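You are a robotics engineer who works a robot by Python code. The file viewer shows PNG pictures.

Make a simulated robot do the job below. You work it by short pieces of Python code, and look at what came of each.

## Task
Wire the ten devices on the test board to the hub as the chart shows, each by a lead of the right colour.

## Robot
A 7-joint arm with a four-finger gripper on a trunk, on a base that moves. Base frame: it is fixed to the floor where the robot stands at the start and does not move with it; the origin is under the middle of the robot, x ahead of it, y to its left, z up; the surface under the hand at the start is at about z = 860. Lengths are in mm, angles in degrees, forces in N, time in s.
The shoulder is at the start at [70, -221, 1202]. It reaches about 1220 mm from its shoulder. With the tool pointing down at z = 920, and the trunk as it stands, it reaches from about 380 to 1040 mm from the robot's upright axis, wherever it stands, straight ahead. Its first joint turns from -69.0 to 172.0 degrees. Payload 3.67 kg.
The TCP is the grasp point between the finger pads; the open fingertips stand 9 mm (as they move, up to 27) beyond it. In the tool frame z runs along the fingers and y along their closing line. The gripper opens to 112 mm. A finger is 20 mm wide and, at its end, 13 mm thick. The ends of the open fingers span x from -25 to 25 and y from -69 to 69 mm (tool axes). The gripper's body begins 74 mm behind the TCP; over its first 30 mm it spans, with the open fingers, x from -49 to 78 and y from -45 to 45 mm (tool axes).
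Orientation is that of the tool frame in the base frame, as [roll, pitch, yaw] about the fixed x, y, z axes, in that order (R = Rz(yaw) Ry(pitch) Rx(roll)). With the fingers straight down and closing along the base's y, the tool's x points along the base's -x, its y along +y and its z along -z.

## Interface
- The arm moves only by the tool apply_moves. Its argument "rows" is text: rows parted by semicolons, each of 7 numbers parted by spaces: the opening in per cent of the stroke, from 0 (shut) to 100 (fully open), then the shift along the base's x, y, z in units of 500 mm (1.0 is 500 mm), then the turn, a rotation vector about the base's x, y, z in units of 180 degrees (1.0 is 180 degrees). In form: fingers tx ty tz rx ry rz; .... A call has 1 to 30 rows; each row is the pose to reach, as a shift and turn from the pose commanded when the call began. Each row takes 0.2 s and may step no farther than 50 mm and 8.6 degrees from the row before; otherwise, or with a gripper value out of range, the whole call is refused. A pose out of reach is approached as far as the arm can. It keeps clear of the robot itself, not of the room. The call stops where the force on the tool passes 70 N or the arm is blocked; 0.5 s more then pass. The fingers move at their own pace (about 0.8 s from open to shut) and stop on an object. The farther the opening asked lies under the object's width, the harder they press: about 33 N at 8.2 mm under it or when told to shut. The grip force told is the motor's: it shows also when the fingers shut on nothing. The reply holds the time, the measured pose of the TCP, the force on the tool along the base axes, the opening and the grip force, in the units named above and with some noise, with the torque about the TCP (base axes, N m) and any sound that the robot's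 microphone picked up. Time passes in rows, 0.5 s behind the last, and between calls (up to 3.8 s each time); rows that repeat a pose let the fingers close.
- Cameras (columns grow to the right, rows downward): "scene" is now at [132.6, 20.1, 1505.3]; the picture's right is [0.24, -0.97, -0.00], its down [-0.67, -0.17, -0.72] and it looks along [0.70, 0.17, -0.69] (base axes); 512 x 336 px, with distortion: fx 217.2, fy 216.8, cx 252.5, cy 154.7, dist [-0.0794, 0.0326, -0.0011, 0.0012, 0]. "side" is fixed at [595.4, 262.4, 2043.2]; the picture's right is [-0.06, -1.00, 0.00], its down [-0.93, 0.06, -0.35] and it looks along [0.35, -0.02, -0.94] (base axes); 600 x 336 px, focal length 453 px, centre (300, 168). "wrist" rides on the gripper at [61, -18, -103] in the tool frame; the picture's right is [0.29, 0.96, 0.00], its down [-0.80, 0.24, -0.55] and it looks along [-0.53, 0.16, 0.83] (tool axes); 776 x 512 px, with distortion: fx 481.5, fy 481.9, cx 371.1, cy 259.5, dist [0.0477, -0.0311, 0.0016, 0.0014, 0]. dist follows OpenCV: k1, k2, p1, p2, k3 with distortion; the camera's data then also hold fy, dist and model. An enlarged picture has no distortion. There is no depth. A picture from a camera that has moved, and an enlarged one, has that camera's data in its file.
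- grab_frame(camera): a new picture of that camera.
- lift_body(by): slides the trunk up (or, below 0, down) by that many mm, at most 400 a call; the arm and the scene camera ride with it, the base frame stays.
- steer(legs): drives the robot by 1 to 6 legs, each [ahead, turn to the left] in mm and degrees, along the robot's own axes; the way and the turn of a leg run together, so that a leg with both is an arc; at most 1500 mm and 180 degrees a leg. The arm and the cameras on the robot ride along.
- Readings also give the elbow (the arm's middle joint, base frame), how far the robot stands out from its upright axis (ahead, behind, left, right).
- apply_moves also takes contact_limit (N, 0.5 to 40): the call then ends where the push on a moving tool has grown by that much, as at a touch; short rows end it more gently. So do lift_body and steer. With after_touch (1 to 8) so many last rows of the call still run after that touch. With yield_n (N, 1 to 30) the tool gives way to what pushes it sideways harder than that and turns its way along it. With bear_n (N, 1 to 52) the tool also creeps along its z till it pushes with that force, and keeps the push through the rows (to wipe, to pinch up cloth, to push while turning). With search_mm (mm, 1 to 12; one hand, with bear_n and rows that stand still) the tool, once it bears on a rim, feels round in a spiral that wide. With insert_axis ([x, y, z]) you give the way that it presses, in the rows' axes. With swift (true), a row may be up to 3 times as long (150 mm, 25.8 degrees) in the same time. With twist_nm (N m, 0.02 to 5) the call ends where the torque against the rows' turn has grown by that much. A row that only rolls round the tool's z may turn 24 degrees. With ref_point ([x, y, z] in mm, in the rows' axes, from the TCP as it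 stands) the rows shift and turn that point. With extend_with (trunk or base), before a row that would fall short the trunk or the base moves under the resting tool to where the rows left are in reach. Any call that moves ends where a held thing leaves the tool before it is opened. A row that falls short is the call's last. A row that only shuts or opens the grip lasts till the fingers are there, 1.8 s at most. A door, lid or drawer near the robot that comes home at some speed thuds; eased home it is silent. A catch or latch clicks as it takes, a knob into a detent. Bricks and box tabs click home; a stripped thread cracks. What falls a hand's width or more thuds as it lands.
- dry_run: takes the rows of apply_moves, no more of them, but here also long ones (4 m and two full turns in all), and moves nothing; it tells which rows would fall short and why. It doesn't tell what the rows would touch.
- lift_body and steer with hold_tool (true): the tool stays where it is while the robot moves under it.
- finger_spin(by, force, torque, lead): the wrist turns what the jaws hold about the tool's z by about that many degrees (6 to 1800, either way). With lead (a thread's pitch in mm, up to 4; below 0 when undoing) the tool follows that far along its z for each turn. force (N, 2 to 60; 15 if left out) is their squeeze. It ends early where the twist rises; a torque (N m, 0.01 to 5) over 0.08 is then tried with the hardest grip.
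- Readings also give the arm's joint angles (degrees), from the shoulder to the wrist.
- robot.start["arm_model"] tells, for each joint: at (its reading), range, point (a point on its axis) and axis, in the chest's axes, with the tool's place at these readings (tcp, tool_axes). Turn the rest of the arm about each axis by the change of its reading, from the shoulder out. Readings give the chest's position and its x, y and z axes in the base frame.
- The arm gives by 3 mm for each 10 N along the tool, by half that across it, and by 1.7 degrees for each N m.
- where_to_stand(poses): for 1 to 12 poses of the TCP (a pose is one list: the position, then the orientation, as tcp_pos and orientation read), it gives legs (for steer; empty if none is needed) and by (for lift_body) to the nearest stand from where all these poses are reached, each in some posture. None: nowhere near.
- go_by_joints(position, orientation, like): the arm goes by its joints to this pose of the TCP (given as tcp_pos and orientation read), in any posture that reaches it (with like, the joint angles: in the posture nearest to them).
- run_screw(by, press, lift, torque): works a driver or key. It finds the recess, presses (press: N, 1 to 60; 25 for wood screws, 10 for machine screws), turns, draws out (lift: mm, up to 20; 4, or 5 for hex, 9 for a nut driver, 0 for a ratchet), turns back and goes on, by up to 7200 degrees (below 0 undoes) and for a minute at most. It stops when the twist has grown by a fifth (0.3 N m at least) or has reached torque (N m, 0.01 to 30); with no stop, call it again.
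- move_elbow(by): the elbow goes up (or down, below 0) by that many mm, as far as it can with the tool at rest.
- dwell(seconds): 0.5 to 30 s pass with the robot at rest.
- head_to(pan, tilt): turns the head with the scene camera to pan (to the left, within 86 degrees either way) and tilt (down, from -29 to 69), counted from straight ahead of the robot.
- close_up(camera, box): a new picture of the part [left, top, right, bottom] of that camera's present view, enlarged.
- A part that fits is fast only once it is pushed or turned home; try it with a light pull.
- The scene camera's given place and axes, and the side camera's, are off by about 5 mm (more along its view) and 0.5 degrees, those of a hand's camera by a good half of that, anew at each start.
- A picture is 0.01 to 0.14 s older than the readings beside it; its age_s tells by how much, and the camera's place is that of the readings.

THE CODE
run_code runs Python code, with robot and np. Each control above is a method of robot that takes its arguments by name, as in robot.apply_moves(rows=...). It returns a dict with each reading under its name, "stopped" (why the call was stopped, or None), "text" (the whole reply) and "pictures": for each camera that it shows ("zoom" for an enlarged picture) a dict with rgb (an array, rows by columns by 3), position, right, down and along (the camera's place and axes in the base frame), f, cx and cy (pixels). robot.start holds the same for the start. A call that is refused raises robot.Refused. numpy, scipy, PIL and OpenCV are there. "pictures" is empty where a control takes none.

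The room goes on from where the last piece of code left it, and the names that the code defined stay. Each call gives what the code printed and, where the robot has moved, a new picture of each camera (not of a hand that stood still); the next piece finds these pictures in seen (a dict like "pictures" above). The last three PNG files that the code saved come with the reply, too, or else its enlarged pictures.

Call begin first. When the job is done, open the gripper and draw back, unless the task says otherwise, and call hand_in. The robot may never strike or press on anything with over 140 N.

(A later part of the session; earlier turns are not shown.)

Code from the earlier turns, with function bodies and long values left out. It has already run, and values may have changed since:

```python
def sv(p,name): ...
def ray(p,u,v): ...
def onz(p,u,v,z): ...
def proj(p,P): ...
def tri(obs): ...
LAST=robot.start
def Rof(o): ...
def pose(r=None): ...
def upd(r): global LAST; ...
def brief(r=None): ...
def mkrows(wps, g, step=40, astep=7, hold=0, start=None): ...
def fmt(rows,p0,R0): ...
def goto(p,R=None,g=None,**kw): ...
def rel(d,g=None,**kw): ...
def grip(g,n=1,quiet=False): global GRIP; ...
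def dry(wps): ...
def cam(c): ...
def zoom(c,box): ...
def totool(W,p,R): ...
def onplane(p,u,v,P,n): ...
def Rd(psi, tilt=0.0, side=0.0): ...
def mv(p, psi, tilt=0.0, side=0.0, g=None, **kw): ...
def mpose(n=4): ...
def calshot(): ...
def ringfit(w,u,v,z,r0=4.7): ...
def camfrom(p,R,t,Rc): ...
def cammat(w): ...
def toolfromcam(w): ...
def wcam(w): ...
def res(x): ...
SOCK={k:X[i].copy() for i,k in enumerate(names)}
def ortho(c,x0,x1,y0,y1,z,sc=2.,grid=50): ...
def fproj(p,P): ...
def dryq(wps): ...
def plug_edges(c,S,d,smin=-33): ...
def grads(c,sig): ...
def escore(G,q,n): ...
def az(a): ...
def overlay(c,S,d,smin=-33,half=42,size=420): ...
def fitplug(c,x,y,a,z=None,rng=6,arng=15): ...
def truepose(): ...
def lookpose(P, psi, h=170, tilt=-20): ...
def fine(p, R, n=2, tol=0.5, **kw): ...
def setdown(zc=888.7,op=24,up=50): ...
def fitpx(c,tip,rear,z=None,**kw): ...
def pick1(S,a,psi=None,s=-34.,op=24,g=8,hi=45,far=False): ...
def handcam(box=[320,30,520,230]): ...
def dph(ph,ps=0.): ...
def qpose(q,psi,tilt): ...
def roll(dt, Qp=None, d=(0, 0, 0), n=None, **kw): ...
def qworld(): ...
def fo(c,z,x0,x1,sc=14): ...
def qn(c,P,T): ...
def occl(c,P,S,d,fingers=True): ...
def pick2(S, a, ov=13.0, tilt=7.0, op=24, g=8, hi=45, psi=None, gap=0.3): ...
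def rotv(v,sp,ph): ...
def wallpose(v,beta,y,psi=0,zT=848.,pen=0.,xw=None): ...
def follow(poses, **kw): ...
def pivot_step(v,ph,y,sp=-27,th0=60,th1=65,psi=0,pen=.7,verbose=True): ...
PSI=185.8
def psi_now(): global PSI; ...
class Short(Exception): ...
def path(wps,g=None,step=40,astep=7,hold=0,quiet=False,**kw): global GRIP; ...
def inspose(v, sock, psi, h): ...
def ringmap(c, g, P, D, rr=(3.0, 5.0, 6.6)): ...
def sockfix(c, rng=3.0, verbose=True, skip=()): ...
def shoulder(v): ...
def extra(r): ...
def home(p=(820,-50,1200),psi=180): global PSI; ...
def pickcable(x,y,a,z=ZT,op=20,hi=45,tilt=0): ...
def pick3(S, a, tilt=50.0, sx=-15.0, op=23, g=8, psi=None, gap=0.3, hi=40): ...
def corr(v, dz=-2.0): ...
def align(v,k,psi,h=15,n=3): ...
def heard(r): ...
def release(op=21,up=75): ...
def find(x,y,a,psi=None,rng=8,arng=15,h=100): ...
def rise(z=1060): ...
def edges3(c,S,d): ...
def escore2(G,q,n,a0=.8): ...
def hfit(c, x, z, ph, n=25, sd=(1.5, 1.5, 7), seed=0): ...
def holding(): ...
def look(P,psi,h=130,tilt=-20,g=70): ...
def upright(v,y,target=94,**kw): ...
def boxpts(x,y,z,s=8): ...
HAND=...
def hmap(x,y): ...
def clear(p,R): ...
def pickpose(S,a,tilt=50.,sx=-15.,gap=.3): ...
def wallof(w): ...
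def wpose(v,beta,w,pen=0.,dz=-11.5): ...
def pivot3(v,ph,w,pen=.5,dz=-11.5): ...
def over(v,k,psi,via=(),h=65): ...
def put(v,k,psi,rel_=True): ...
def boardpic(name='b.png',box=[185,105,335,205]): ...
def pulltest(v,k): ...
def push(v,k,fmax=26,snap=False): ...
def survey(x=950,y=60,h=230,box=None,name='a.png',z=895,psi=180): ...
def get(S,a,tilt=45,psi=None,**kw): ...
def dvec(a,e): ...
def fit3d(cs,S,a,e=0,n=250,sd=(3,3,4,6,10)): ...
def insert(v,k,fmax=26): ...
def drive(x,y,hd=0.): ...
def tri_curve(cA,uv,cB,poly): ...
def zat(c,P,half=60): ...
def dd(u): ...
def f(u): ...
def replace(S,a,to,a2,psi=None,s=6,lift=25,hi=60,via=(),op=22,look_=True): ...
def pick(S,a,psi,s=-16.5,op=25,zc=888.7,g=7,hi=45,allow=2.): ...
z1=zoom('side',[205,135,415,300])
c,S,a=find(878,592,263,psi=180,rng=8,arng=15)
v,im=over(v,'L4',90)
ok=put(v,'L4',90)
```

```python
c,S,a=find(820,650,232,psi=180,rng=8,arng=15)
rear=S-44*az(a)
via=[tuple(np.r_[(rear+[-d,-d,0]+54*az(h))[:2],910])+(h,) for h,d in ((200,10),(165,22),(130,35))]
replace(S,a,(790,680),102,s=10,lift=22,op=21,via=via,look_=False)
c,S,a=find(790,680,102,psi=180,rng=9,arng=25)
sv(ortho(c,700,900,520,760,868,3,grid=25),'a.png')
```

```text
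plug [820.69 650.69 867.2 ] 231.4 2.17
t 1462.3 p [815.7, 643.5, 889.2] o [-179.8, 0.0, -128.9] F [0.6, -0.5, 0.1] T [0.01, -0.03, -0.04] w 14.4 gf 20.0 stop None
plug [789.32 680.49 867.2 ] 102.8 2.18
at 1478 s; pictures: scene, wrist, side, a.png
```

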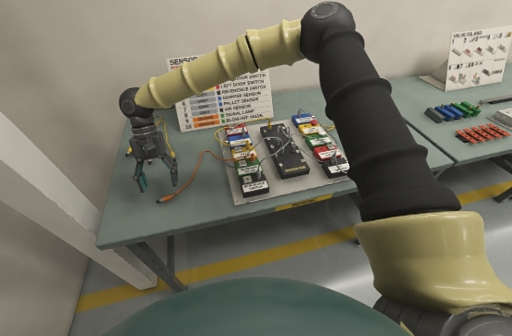

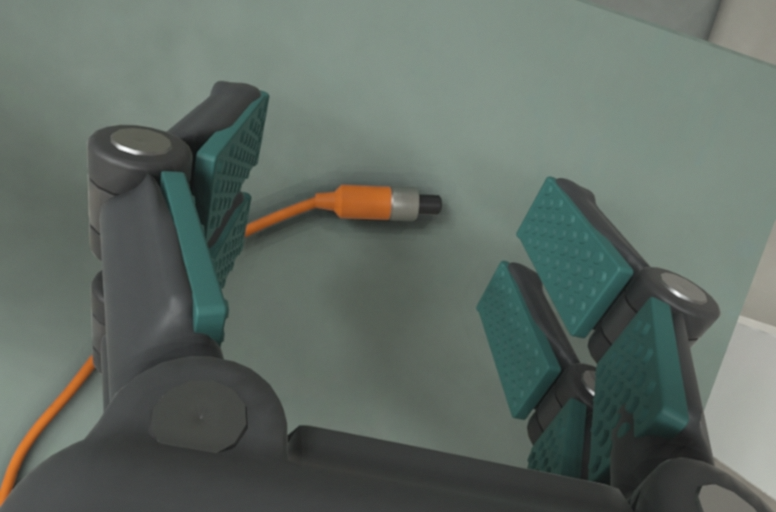

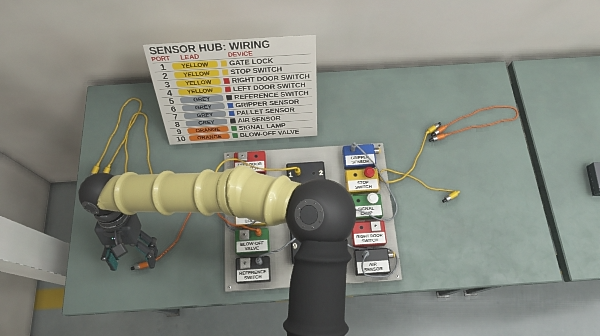

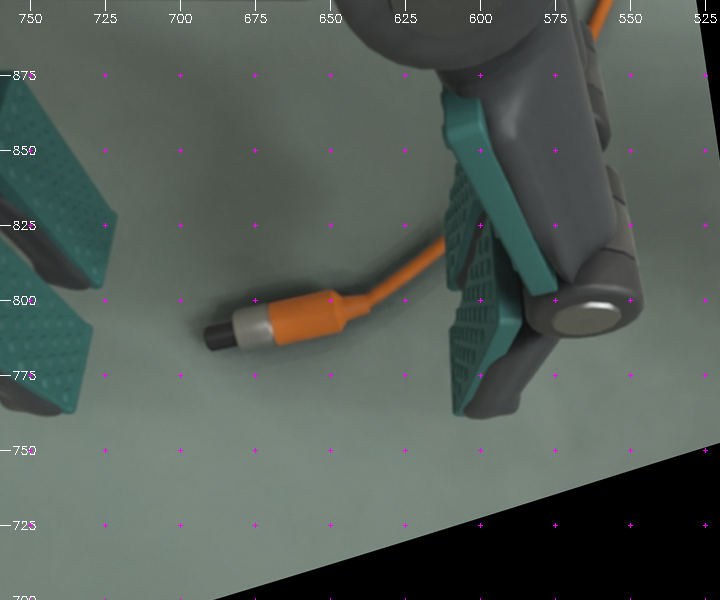

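```python
v,im=get(S,a,tilt=45)
mv([750,610,985],250,25,step=18,quiet=True)
mv([700,545,975],180,0,step=18,quiet=True)
v,im=upright(v,540,target=96); sv(im,'a.png'); print(v)
mv([715,500,1060],190,0,step=20,quiet=True)
mv([720,380,1100],215,0,step=20,quiet=True)
mv([725,220,1060],270,0,step=20,quiet=True)
boardpic('b.png')
```

```text
{'fing': (3.7, [819.0, 661.0, 864.0]), 'body': (31.3, [873.0, 536.0, 891.0])}
at grip [-0.53 -1.18  0.29] True shoulder in hand [ 4.02 -1.53 38.53]
t 1489.3 p [794.2, 657.3, 897.1] o [179.4, 45.3, -77.5] F [1.2, 1.1, 0.2] T [0.02, -0.01, 0.02] w 15.3 gf 18.6 stop None
hand fit [(0.62, [2.0, 39.6, 134.7]), (0.62, [2.0, 39.6, 134.7]), (0.62, [2.0, 39.6, 134.7])]
expected [  4.02  38.53 135.  ] fit [  2.03  39.63 134.66]
F [-1.8, 0.4, 0.0] 15.3 7.5
hand fit [(0.57, [16.9, 45.7, 92.9]), (0.57, [16.9, 45.7, 92.9]), (0.57, [16.9, 45.7, 92.9])]
wanted [13.92 45.25 96.  ] got [16.91 45.73 92.9 ]
hand fit [(0.57, [16.8, 45.6, 93.1]), (0.57, [16.8, 45.6, 93.1]), (0.57, [16.8, 45.6, 93.1])]
[16.78 45.63 93.12]
at 1515 s; pictures: scene, wrist, side, a.png, b.png
```

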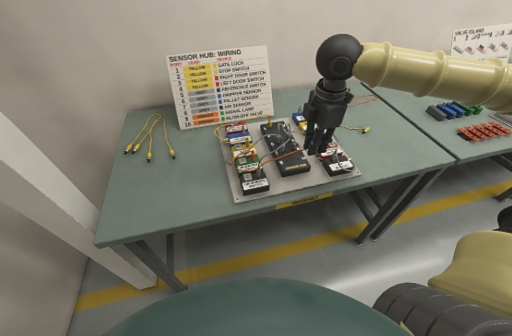

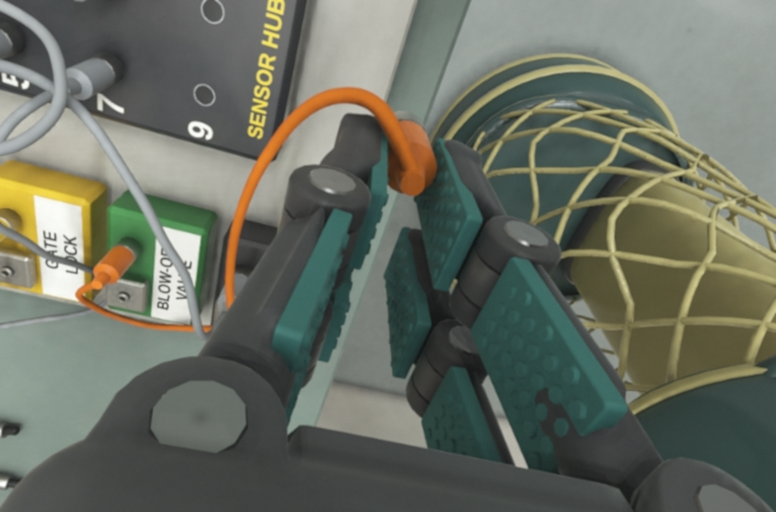

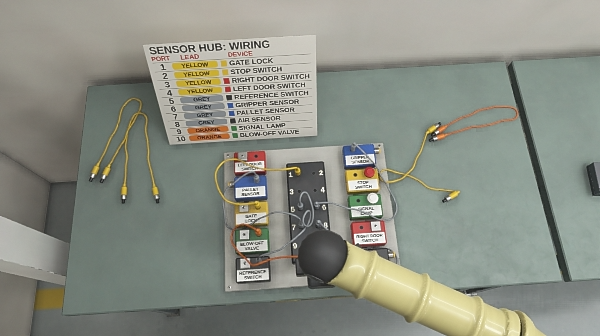

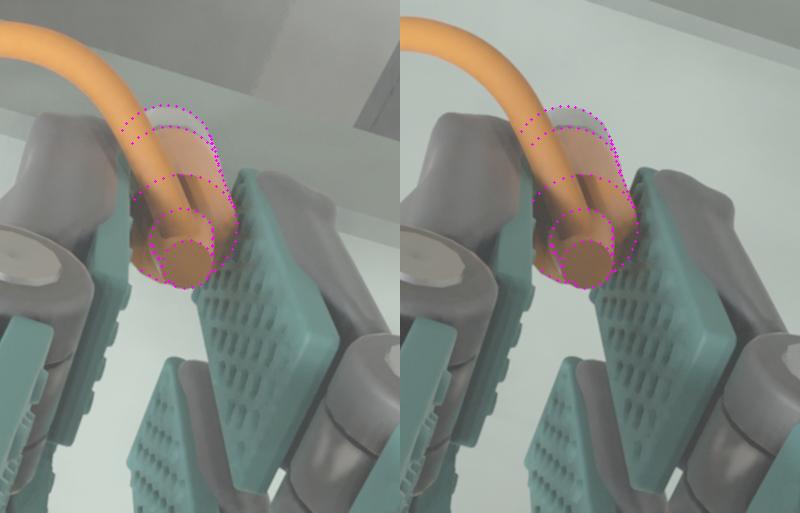

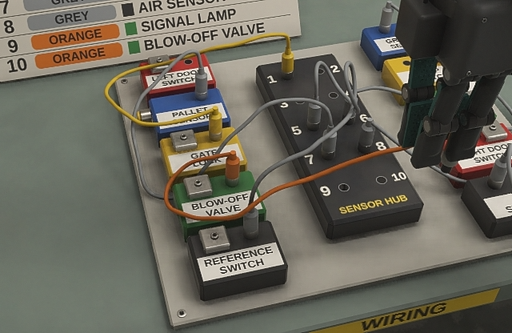

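```python
p,R=inspose(v,SOCK['h10'],270,45)
mv(p+[-70,0,0],270,90-v[2],step=15,quiet=True)
v,im=over(v,'h10',270,h=45); print(v)
boardpic('b.png')
```

```text
clear {'fing': (21.4, [839.0, 249.0, 922.0]), 'body': (74.1, [859.0, 255.0, 1020.0])}
hand fit [(0.6, [16.9, 45.6, 92.9]), (0.6, [16.9, 45.7, 92.9]), (0.6, [16.9, 45.6, 92.9])]
[16.91 45.59 92.86]
at 1518 s; pictures: scene, wrist, side, b.png
```

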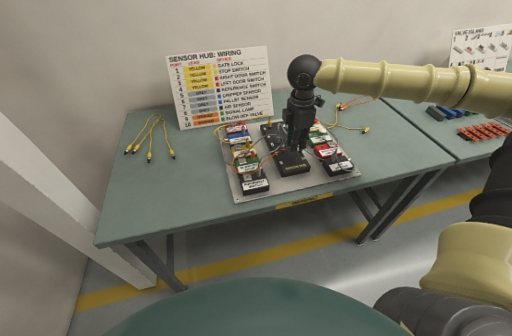

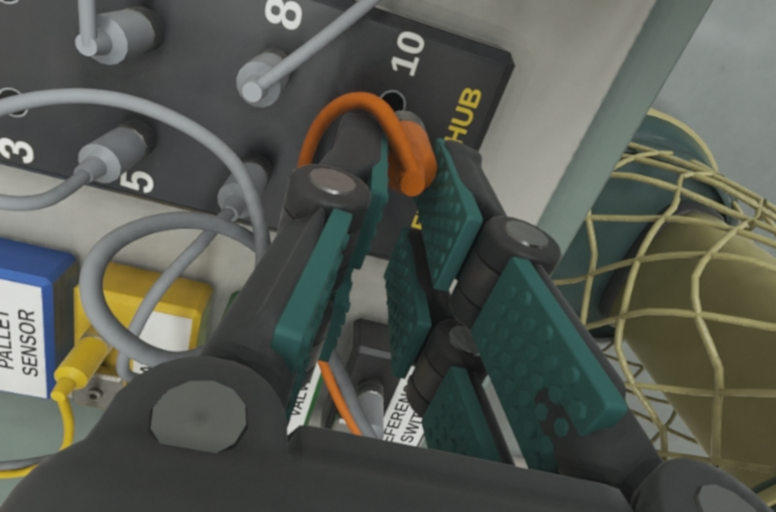

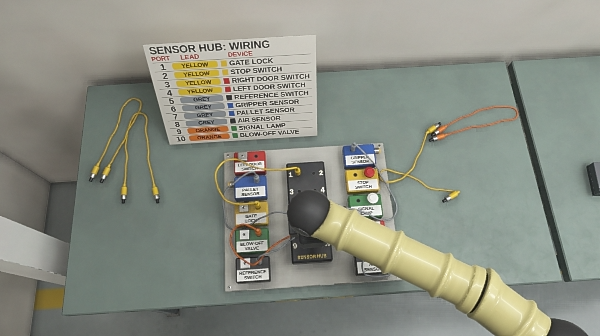

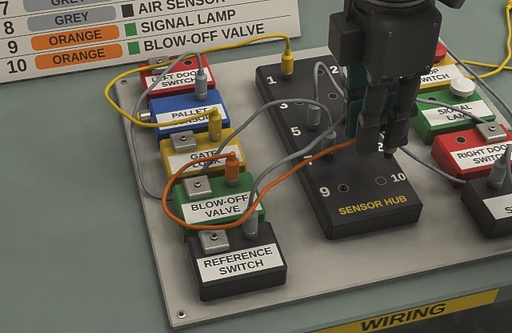

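```python
ok=put(v,'h10',270)
if ok:
    rise(1130); boardpic('b.png')
```

```text
{}
align err [0.05 0.22 0.72] tilt err [-0.29 -0.14 -0.23]
t 1522.4 p [815.3, 227.1, 950.7] psi 270 F [-0.6, -0.4, -1.1] w 15.3 gf 33.2 stopped in row 10: the force on the tool changed by as much as was ask []
first stop [0.6  0.84 5.82] [-0.6, -0.4, -1.1] []
push [0.7, 4.2, 6.6, 9.4, 10.3, 11.9, (8.9, 'heard: snap'), 9.3, 12.3, 14.3, 16.7] [-4.6, -0.2, 16.7] [-0.64 -0.09  0.14]
pull [5.2, 4.5, 2.8, 0.3, -1.6, -4.1] [-0.61  0.76  0.02]
h10 seated
at 1541 s; pictures: scene, wrist, side, b.png
```

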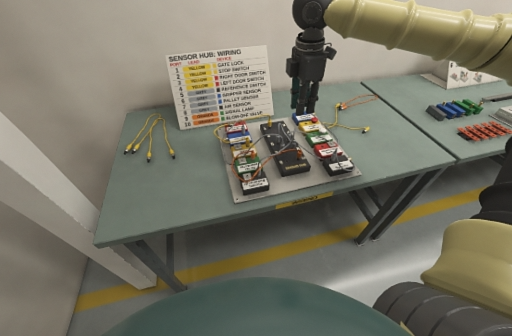

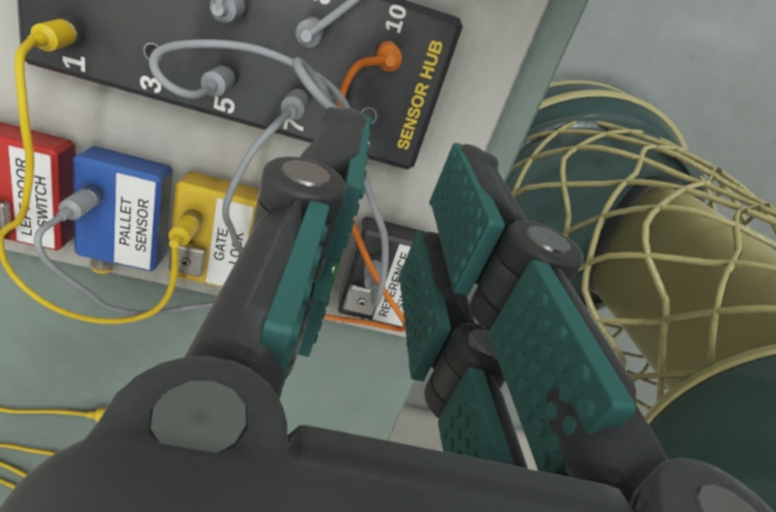

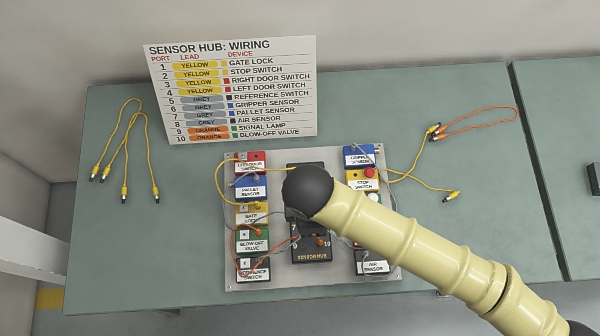

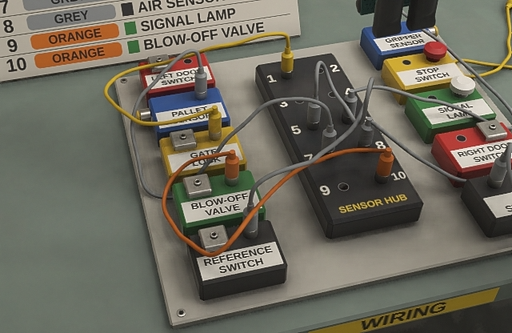

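```python
r=robot.dwell(seconds=.5); print(r['text'])
```

```text
time_s: 1541.4
tcp_pos: [816.6, 226.4, 1127.7]
orientation: [-179.8, -3.3, -90.2]
force: [-0.3, 0.0, 0.3]
mean force: [-0.01, -0.23, 0.0]
wrist_torque: [-0.03, -0.04, -0.01]
gripper_width: 23.6
gripper_force: 0.1
joint angles: [121.6, 61.9, 78.2, 120.3, -71.1, -99.4, -31.2]
elbow: [541.3, -145.9, 1280.0]
trunk travel left (down, up): [-592.0, 248.0]
robot x, y, heading: [223.9, 512.0, 1.1]
stands out: [649.0, 280.0, 300.0, 749.0]
chest position: [221.6, 511.8, 1141.9]
chest axes: [[0.9999, 0.0123, -0.0002], [-0.0123, 0.9999, 0.0006], [0.0002, -0.0006, 1.0]]
head pan, tilt: [-14.9, 45.1]
at 1541 s; pictures: scene, wrist, side
```

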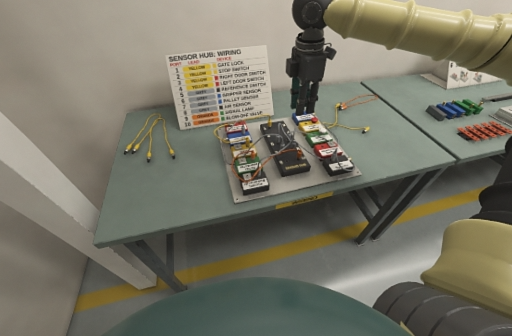

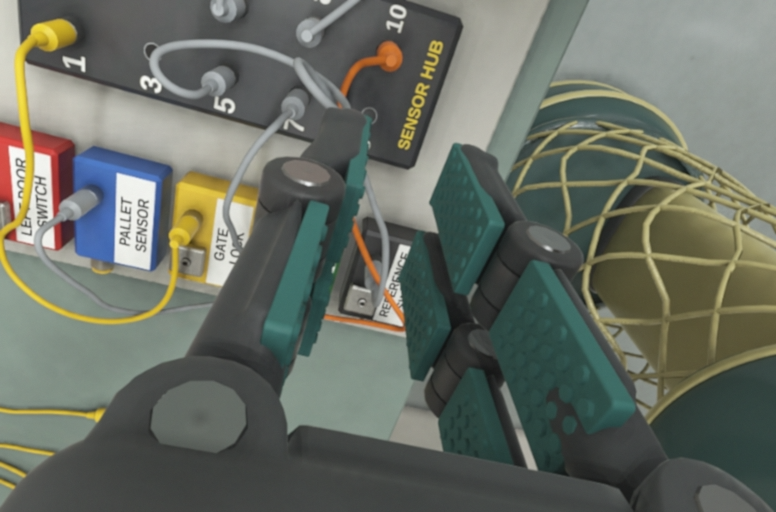

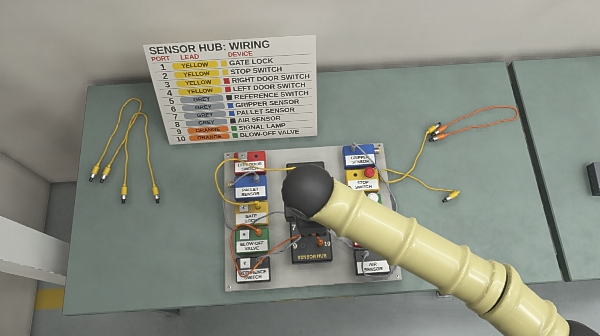

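```python
mv([780,300,1220],180,0,quiet=True)
upd(robot.head_to(pan=-86,tilt=25)); print(LAST['elbow'],LAST['stands out'])
```

```text
[538.5, -108.9, 1370.4] [611.0, 280.0, 300.0, 712.0]
at 1546 s; pictures: scene, wrist, side
```

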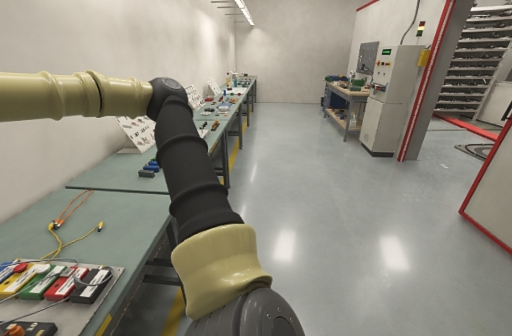

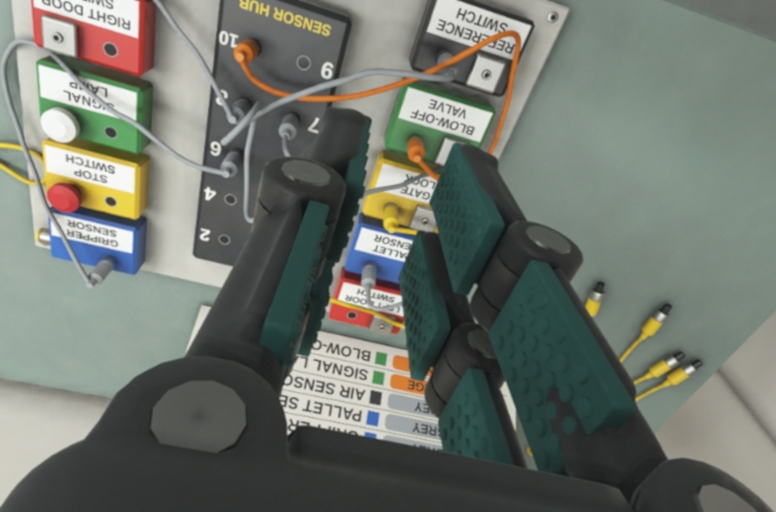

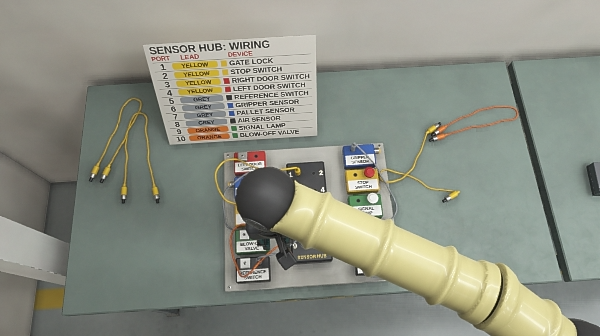

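```python
drive(250,150)
upd(robot.head_to(pan=0,tilt=45))
print(pose()[0],PSI,LAST['joint angles'])
c=survey(1040,-170,h=300,box=(830,1260,-430,60),z=866,name='a.png')
```

```text
[247.0, 141.5, 0.4] None
[ 803.9  -69.3 1219.3] 179.89947639670527 [135.2, 54.6, 73.5, 119.4, -57.4, -96.1, 63.3]
at 1561 s; pictures: scene, wrist, side, a.png
```

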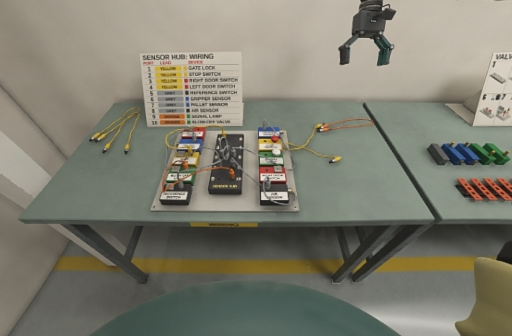

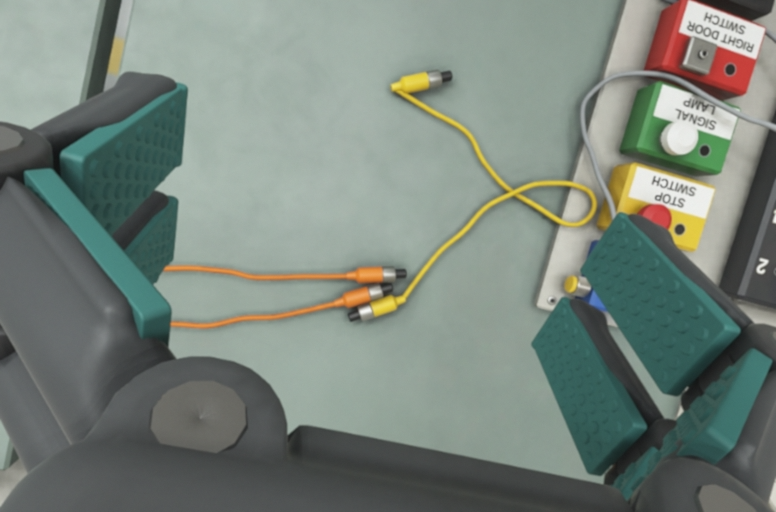

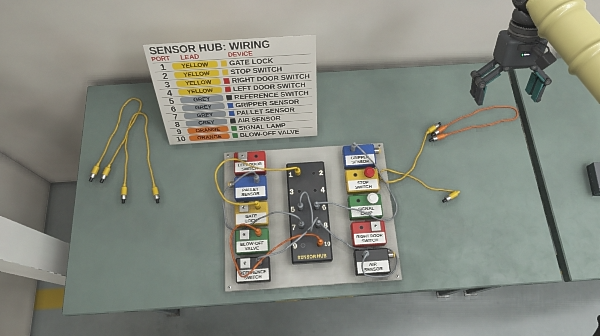

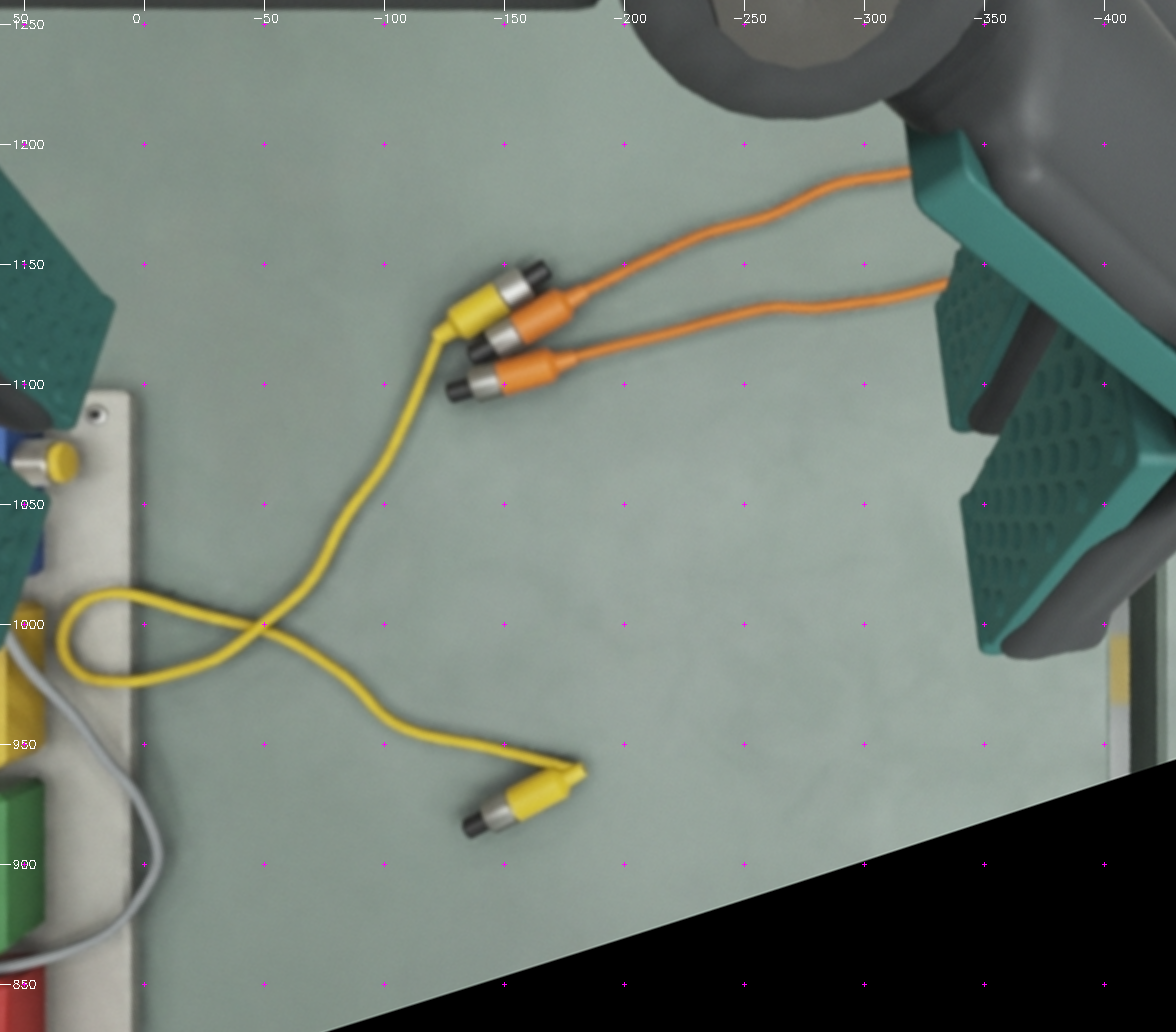

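```python
c,S,a=find(920,-142,118,psi=180,rng=9,arng=15)
rear=S-44*az(a)
via=[tuple(np.r_[(rear+[-d,-d,0]+52*az(h))[:2],910])+(h,) for h,d in ((155,8),(195,18),(235,30))]
replace(S,a,(880,-265),258,s=8,lift=22,op=21,via=via,look_=False)
c,S,a=find(880,-265,258,psi=180,rng=9,arng=25)
sv(overlay(c,S,az(a)),'a.png')
```

```text
plug [ 920.35 -145.4   867.2 ] 117.3 2.45
t 1572.1 p [914.4, -140.5, 890.1] o [179.9, -0.2, 117.5] F [-0.4, 0.2, 1.1] T [-0.01, -0.02, 0.01] w 14.9 gf 20.0 stop None
t 1581.5 p [878.3, -270.9, 890.5] psi 258 F [0.0, 0.8, 0.5] w 14.9 gf 19.4 stopped in row 9: the force on the tool changed by as much as was aske []
plug [ 878.92 -264.56  867.2 ] 257.2 2.56
at 1588 s; pictures: scene, wrist, side, a.png
```

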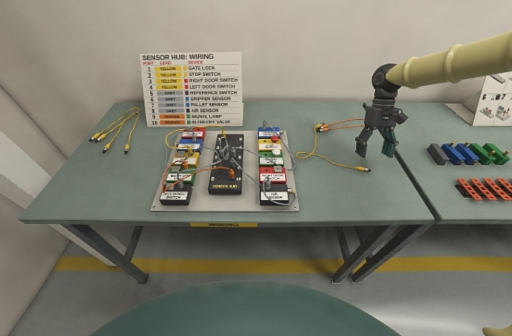

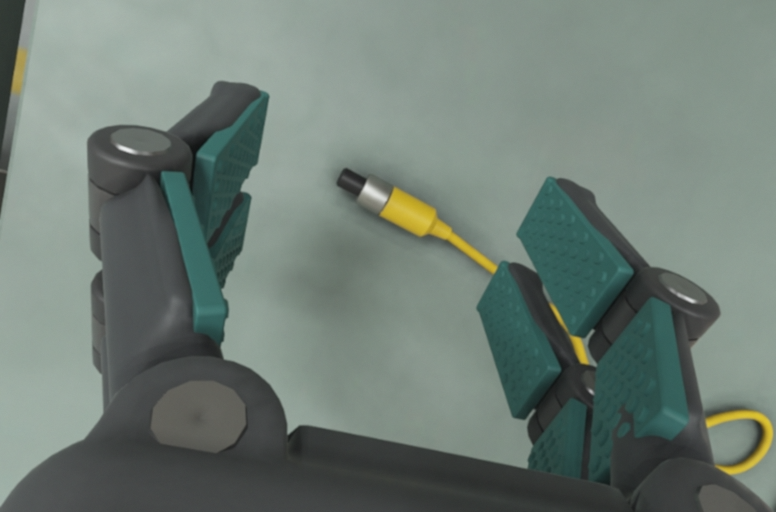

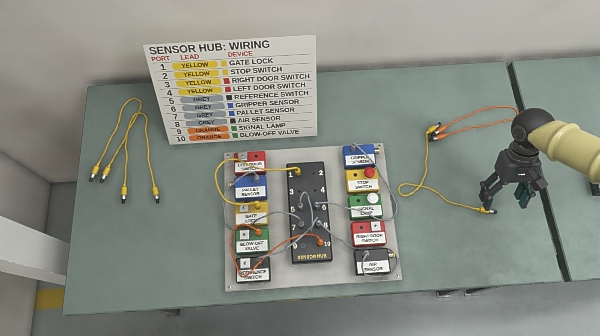

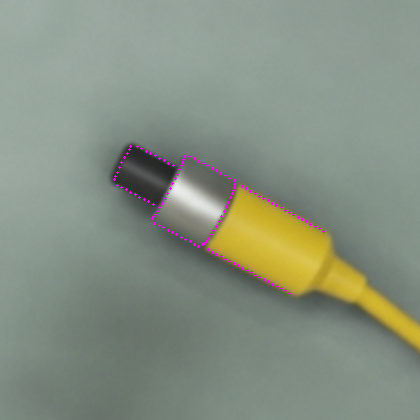

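```python
v,im=get(S,a,tilt=45)
mv([910,-200,1010],110,20,step=20,quiet=True)
mv([960,-70,1080],190,0,step=22,quiet=True)
mv([985,120,1080],270,-5,step=22,quiet=True)
print(clear(*wpose(v,-5,'HR')))
v,im=upright(v,'HR'); sv(im,'a.png'); print(v)
boardpic('b.png',box=[200,105,350,205])
```

```text
{'fing': (3.7, [861.0, -234.0, 864.0]), 'body': (31.3, [866.0, -98.0, 891.0])}
at grip [ 0.32 -0.27  0.63] False shoulder in hand [ 5.32 -0.7  37.87]
t 1599.2 p [884.3, -241.3, 897.7] o [-179.7, 45.4, 77.4] F [-0.5, -0.4, 0.7] T [-0.01, 0.04, 0.0] w 14.7 gf 19.5 stop None
hand fit [(0.6, [5.7, 37.3, 133.2]), (0.6, [5.7, 37.4, 133.2]), (0.6, [5.7, 37.3, 133.2])]
expected [  5.32  37.87 135.  ] fit [  5.73  37.31 133.2 ]
{'fing': (8.4, [1009.0, 200.0, 909.0]), 'body': (85.9, [1008.0, 246.0, 1032.0])}
F [-0.5, -1.3, 0.0] 14.7 7.6
hand fit [(0.65, [17.7, 43.9, 92.7]), (0.65, [17.8, 44.0, 92.6]), (0.65, [17.8, 43.9, 92.6])]
wanted [15.7  41.66 94.  ] got [17.74 43.94 92.67]
hand fit [(0.63, [17.5, 44.0, 93.1]), (0.63, [17.5, 44.0, 93.1]), (0.63, [17.5, 44.0, 93.1])]
[17.48 43.98 93.09]
at 1623 s; pictures: scene, wrist, side, a.png, b.png
```

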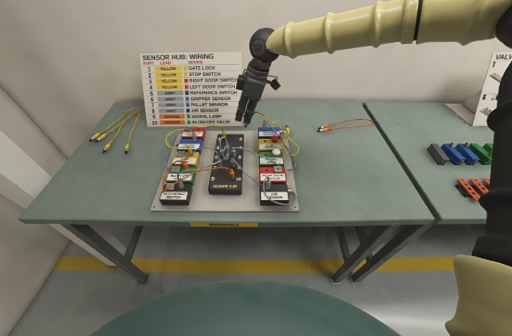

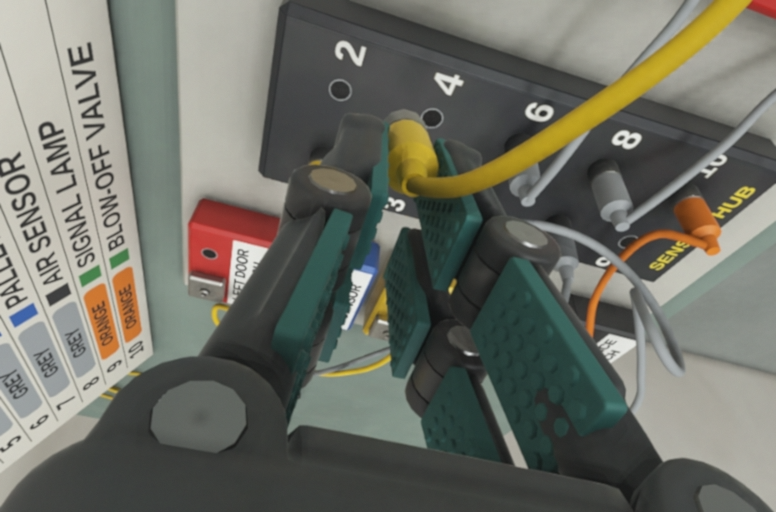

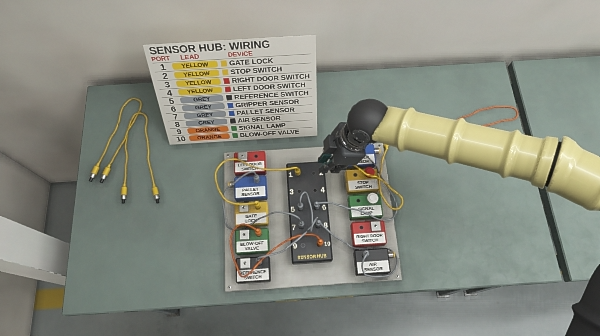

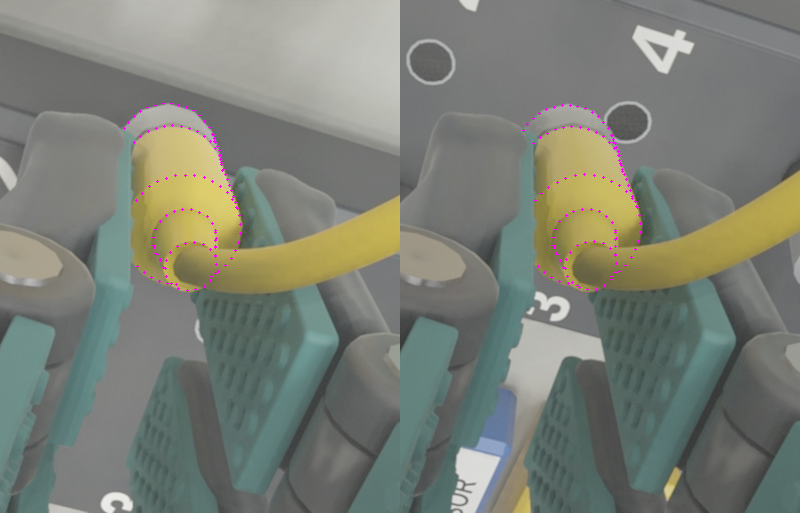

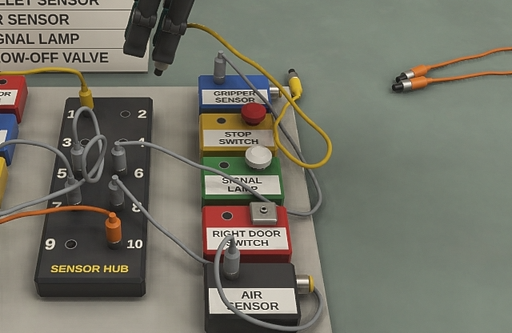

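```python
v,im=over(v,'R2',270); print(v)
boardpic('b.png',box=[230,105,330,175])
```

```text
clear {'fing': (20.8, [1005.0, 121.0, 922.0]), 'body': (100.6, [1001.0, 70.0, 1023.0])}
hand fit [(0.63, [17.4, 44.0, 93.2]), (0.63, [17.4, 43.9, 93.2]), (0.63, [17.4, 44.1, 93.2])]
[17.39 44.04 93.22]
at 1624 s; pictures: scene, wrist, side, b.png
```

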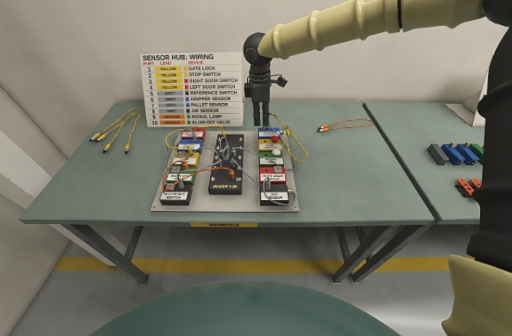

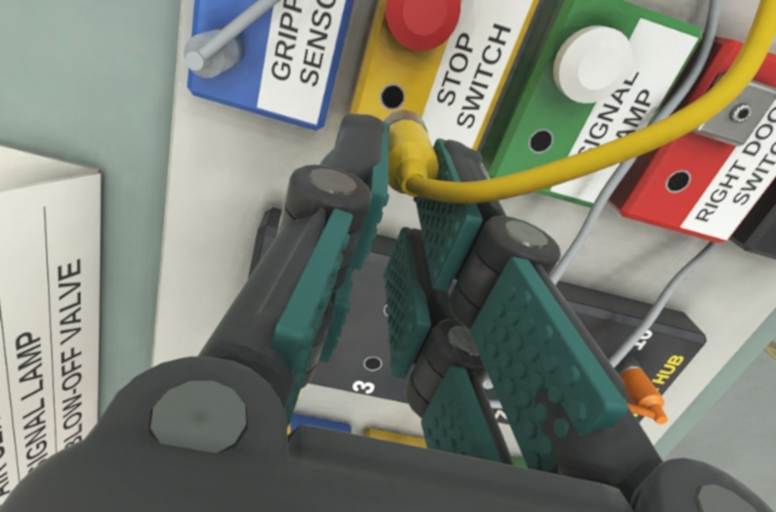

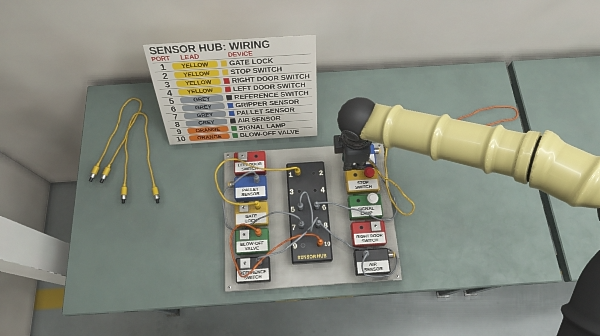

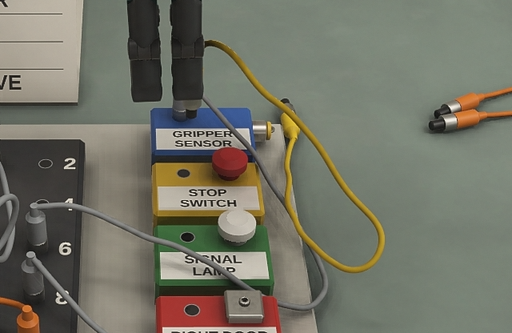

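```python
ok=put(v,'R2',270)
if ok:
    rise(1100); c=survey(1000,-30,h=230,box=(820,1200,-240,160),z=866,name='a.png'); boardpic('b.png',box=[230,105,330,175])
```

```text
{'h3': ([-1.2, -1.6], 12), 'R3': ([-1.3, -1.2], 21), 'R4': ([-1.0, -1.2], 58)}
align err [0.86 0.22 0.18] tilt err [ 0.08  0.04 -0.11]
t 1630.0 p [995.6, 117.0, 952.9] psi 270 F [-1.4, 0.2, -0.2] w 14.7 gf 33.4 stopped in row 7: the force on the tool changed by as much as was aske []
first stop [ 0.85 -0.12  9.67] [-1.4, 0.2, -0.2] []
search ['the tool went since the first touch: [-1.1, -0.4, -5.6]', 'heard: snap', 'stopped in row 5: it sank and bears again, or is held from two sides; the commanded pose is now the measured one'] [-0.9, -0.6, 0.0] [-0.34 -0.94  0.28]
push [3.0, 5.9, 8.2, 9.7, 11.2, 15.8] [-3.3, -1.5, 15.8] [-0.47 -0.27 -0.41]
pull [5.4, 3.1, -3.1] [-0.38  0.1  -0.72]
R2 seated
at 1659 s; pictures: scene, wrist, side, a.png, b.png
```

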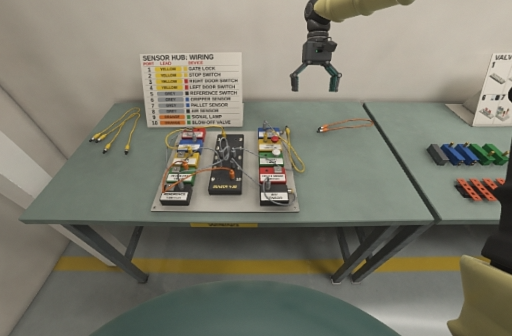

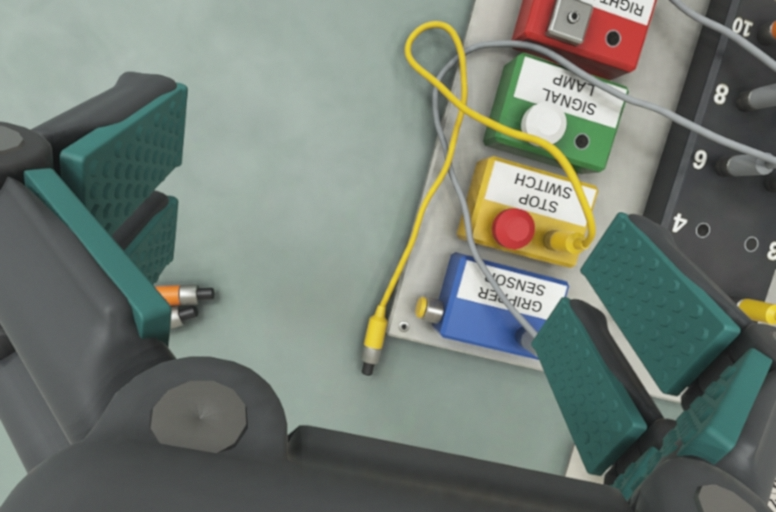

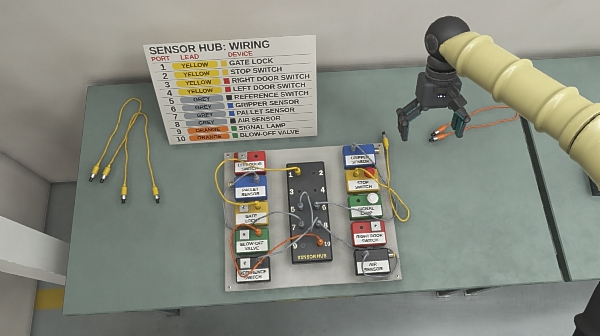

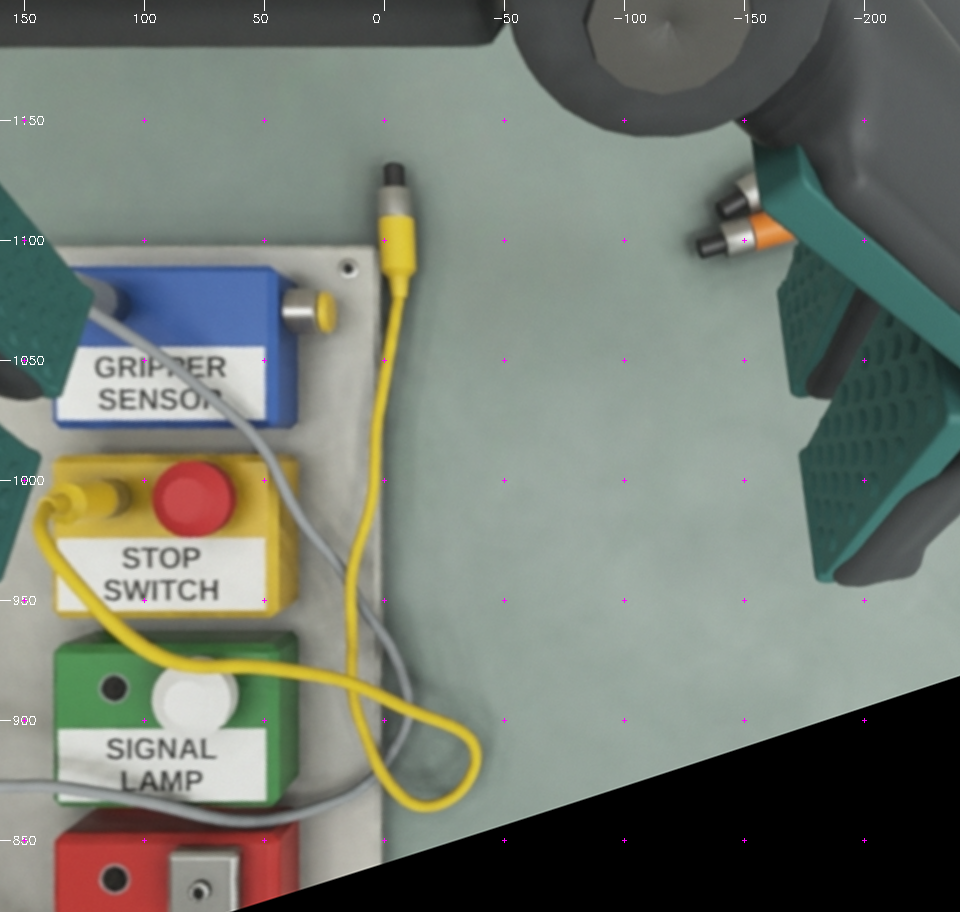

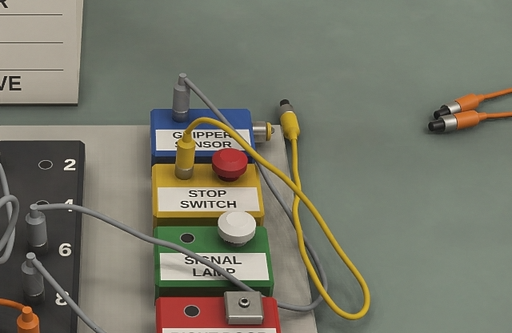

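```python
c,S,a=find(1122,-4,3,psi=180,rng=8,arng=15)
a=(a+180)%360-180
replace(S,a,(1120,-68),-6,psi=a+180,s=7,lift=15,op=21,look_=False)
c,S,a=find(1120,-68,-6,psi=180,rng=9,arng=25)
sv(overlay(c,S,az(a)),'a.png'); print(clear(*pickpose(S,a,45)))
```

```text
plug [1120.13   -3.41  867.2 ] 2.7 2.58
t 1666.4 p [1126.4, -4.3, 890.5] o [179.7, 0.0, -177.1] F [0.2, -0.2, 0.4] T [0.03, 0.0, -0.04] w 15.0 gf 19.9 stop None
t 1670.9 p [1126.8, -71.6, 889.2] psi 174 F [0.9, 0.8, 2.3] w 15.0 gf 20.6 stopped in row 7: the force on the tool changed by as much as was aske []
plug [1120.35  -73.64  867.2 ] -23.0 2.6
{'fing': (3.7, [1087.0, -86.0, 864.0]), 'body': (31.3, [954.0, -57.0, 891.0])}
at 1676 s; pictures: scene, wrist, side, a.png
```

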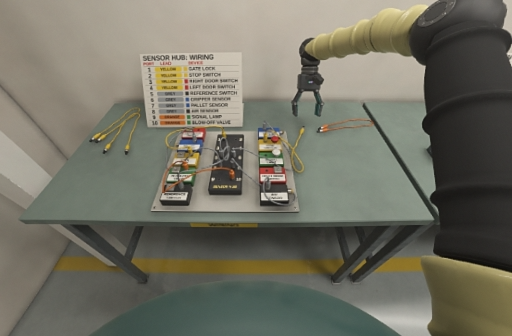

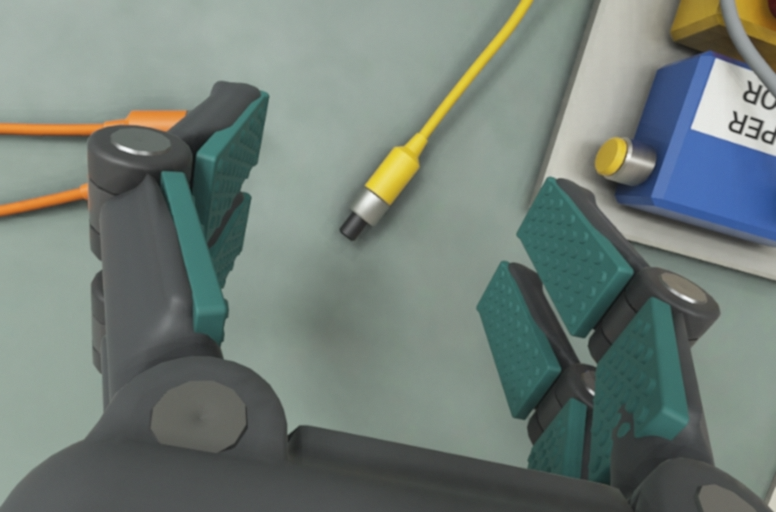

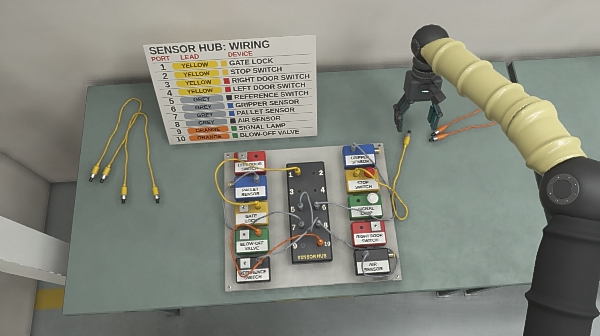

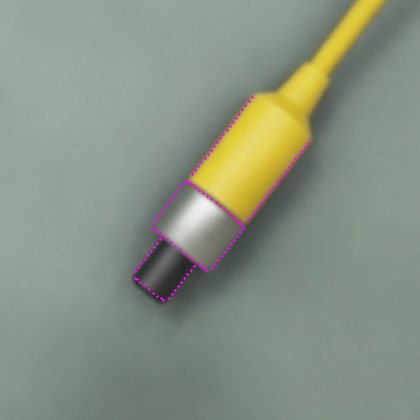

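```python
def btn(p,R):
    W=np.vstack([P@R.T+p for P in HAND.values()]); 
    dh=np.maximum(np.hypot(W[:,0]-995,W[:,1]-58)-14,0); dz=np.maximum(W[:,2]-924,0); return round(float(np.hypot(dh,dz).min()),1)
p,R=pickpose(S,a+7,42); print(btn(p,R),clear(p,R))
if btn(p,R)>15:
    v,im=get(S,a,tilt=42,psi=a+187); sv(im,'a.png')
```

```text
33.9 {'fing': (3.9, [1088.0, -90.0, 864.0]), 'body': (38.4, [955.0, -78.0, 898.0])}
{'fing': (3.9, [1087.0, -86.0, 864.0]), 'body': (38.4, [955.0, -57.0, 898.0])}
at grip [ 1.98 -1.22  0.26] True shoulder in hand [ 5.2  -2.59 35.64]
t 1684.9 p [1101.0, -65.2, 897.7] o [179.9, 41.6, 163.8] F [0.5, -0.9, 0.6] T [0.01, 0.01, 0.0] w 14.4 gf 18.9 stop None
hand fit [(0.62, [4.9, 35.3, 137.1]), (0.62, [4.9, 35.3, 137.1]), (0.62, [4.9, 35.3, 137.2])]
expected [  5.2   35.64 138.  ] fit [  4.93  35.28 137.11]
at 1686 s; pictures: scene, wrist, side, a.png
```

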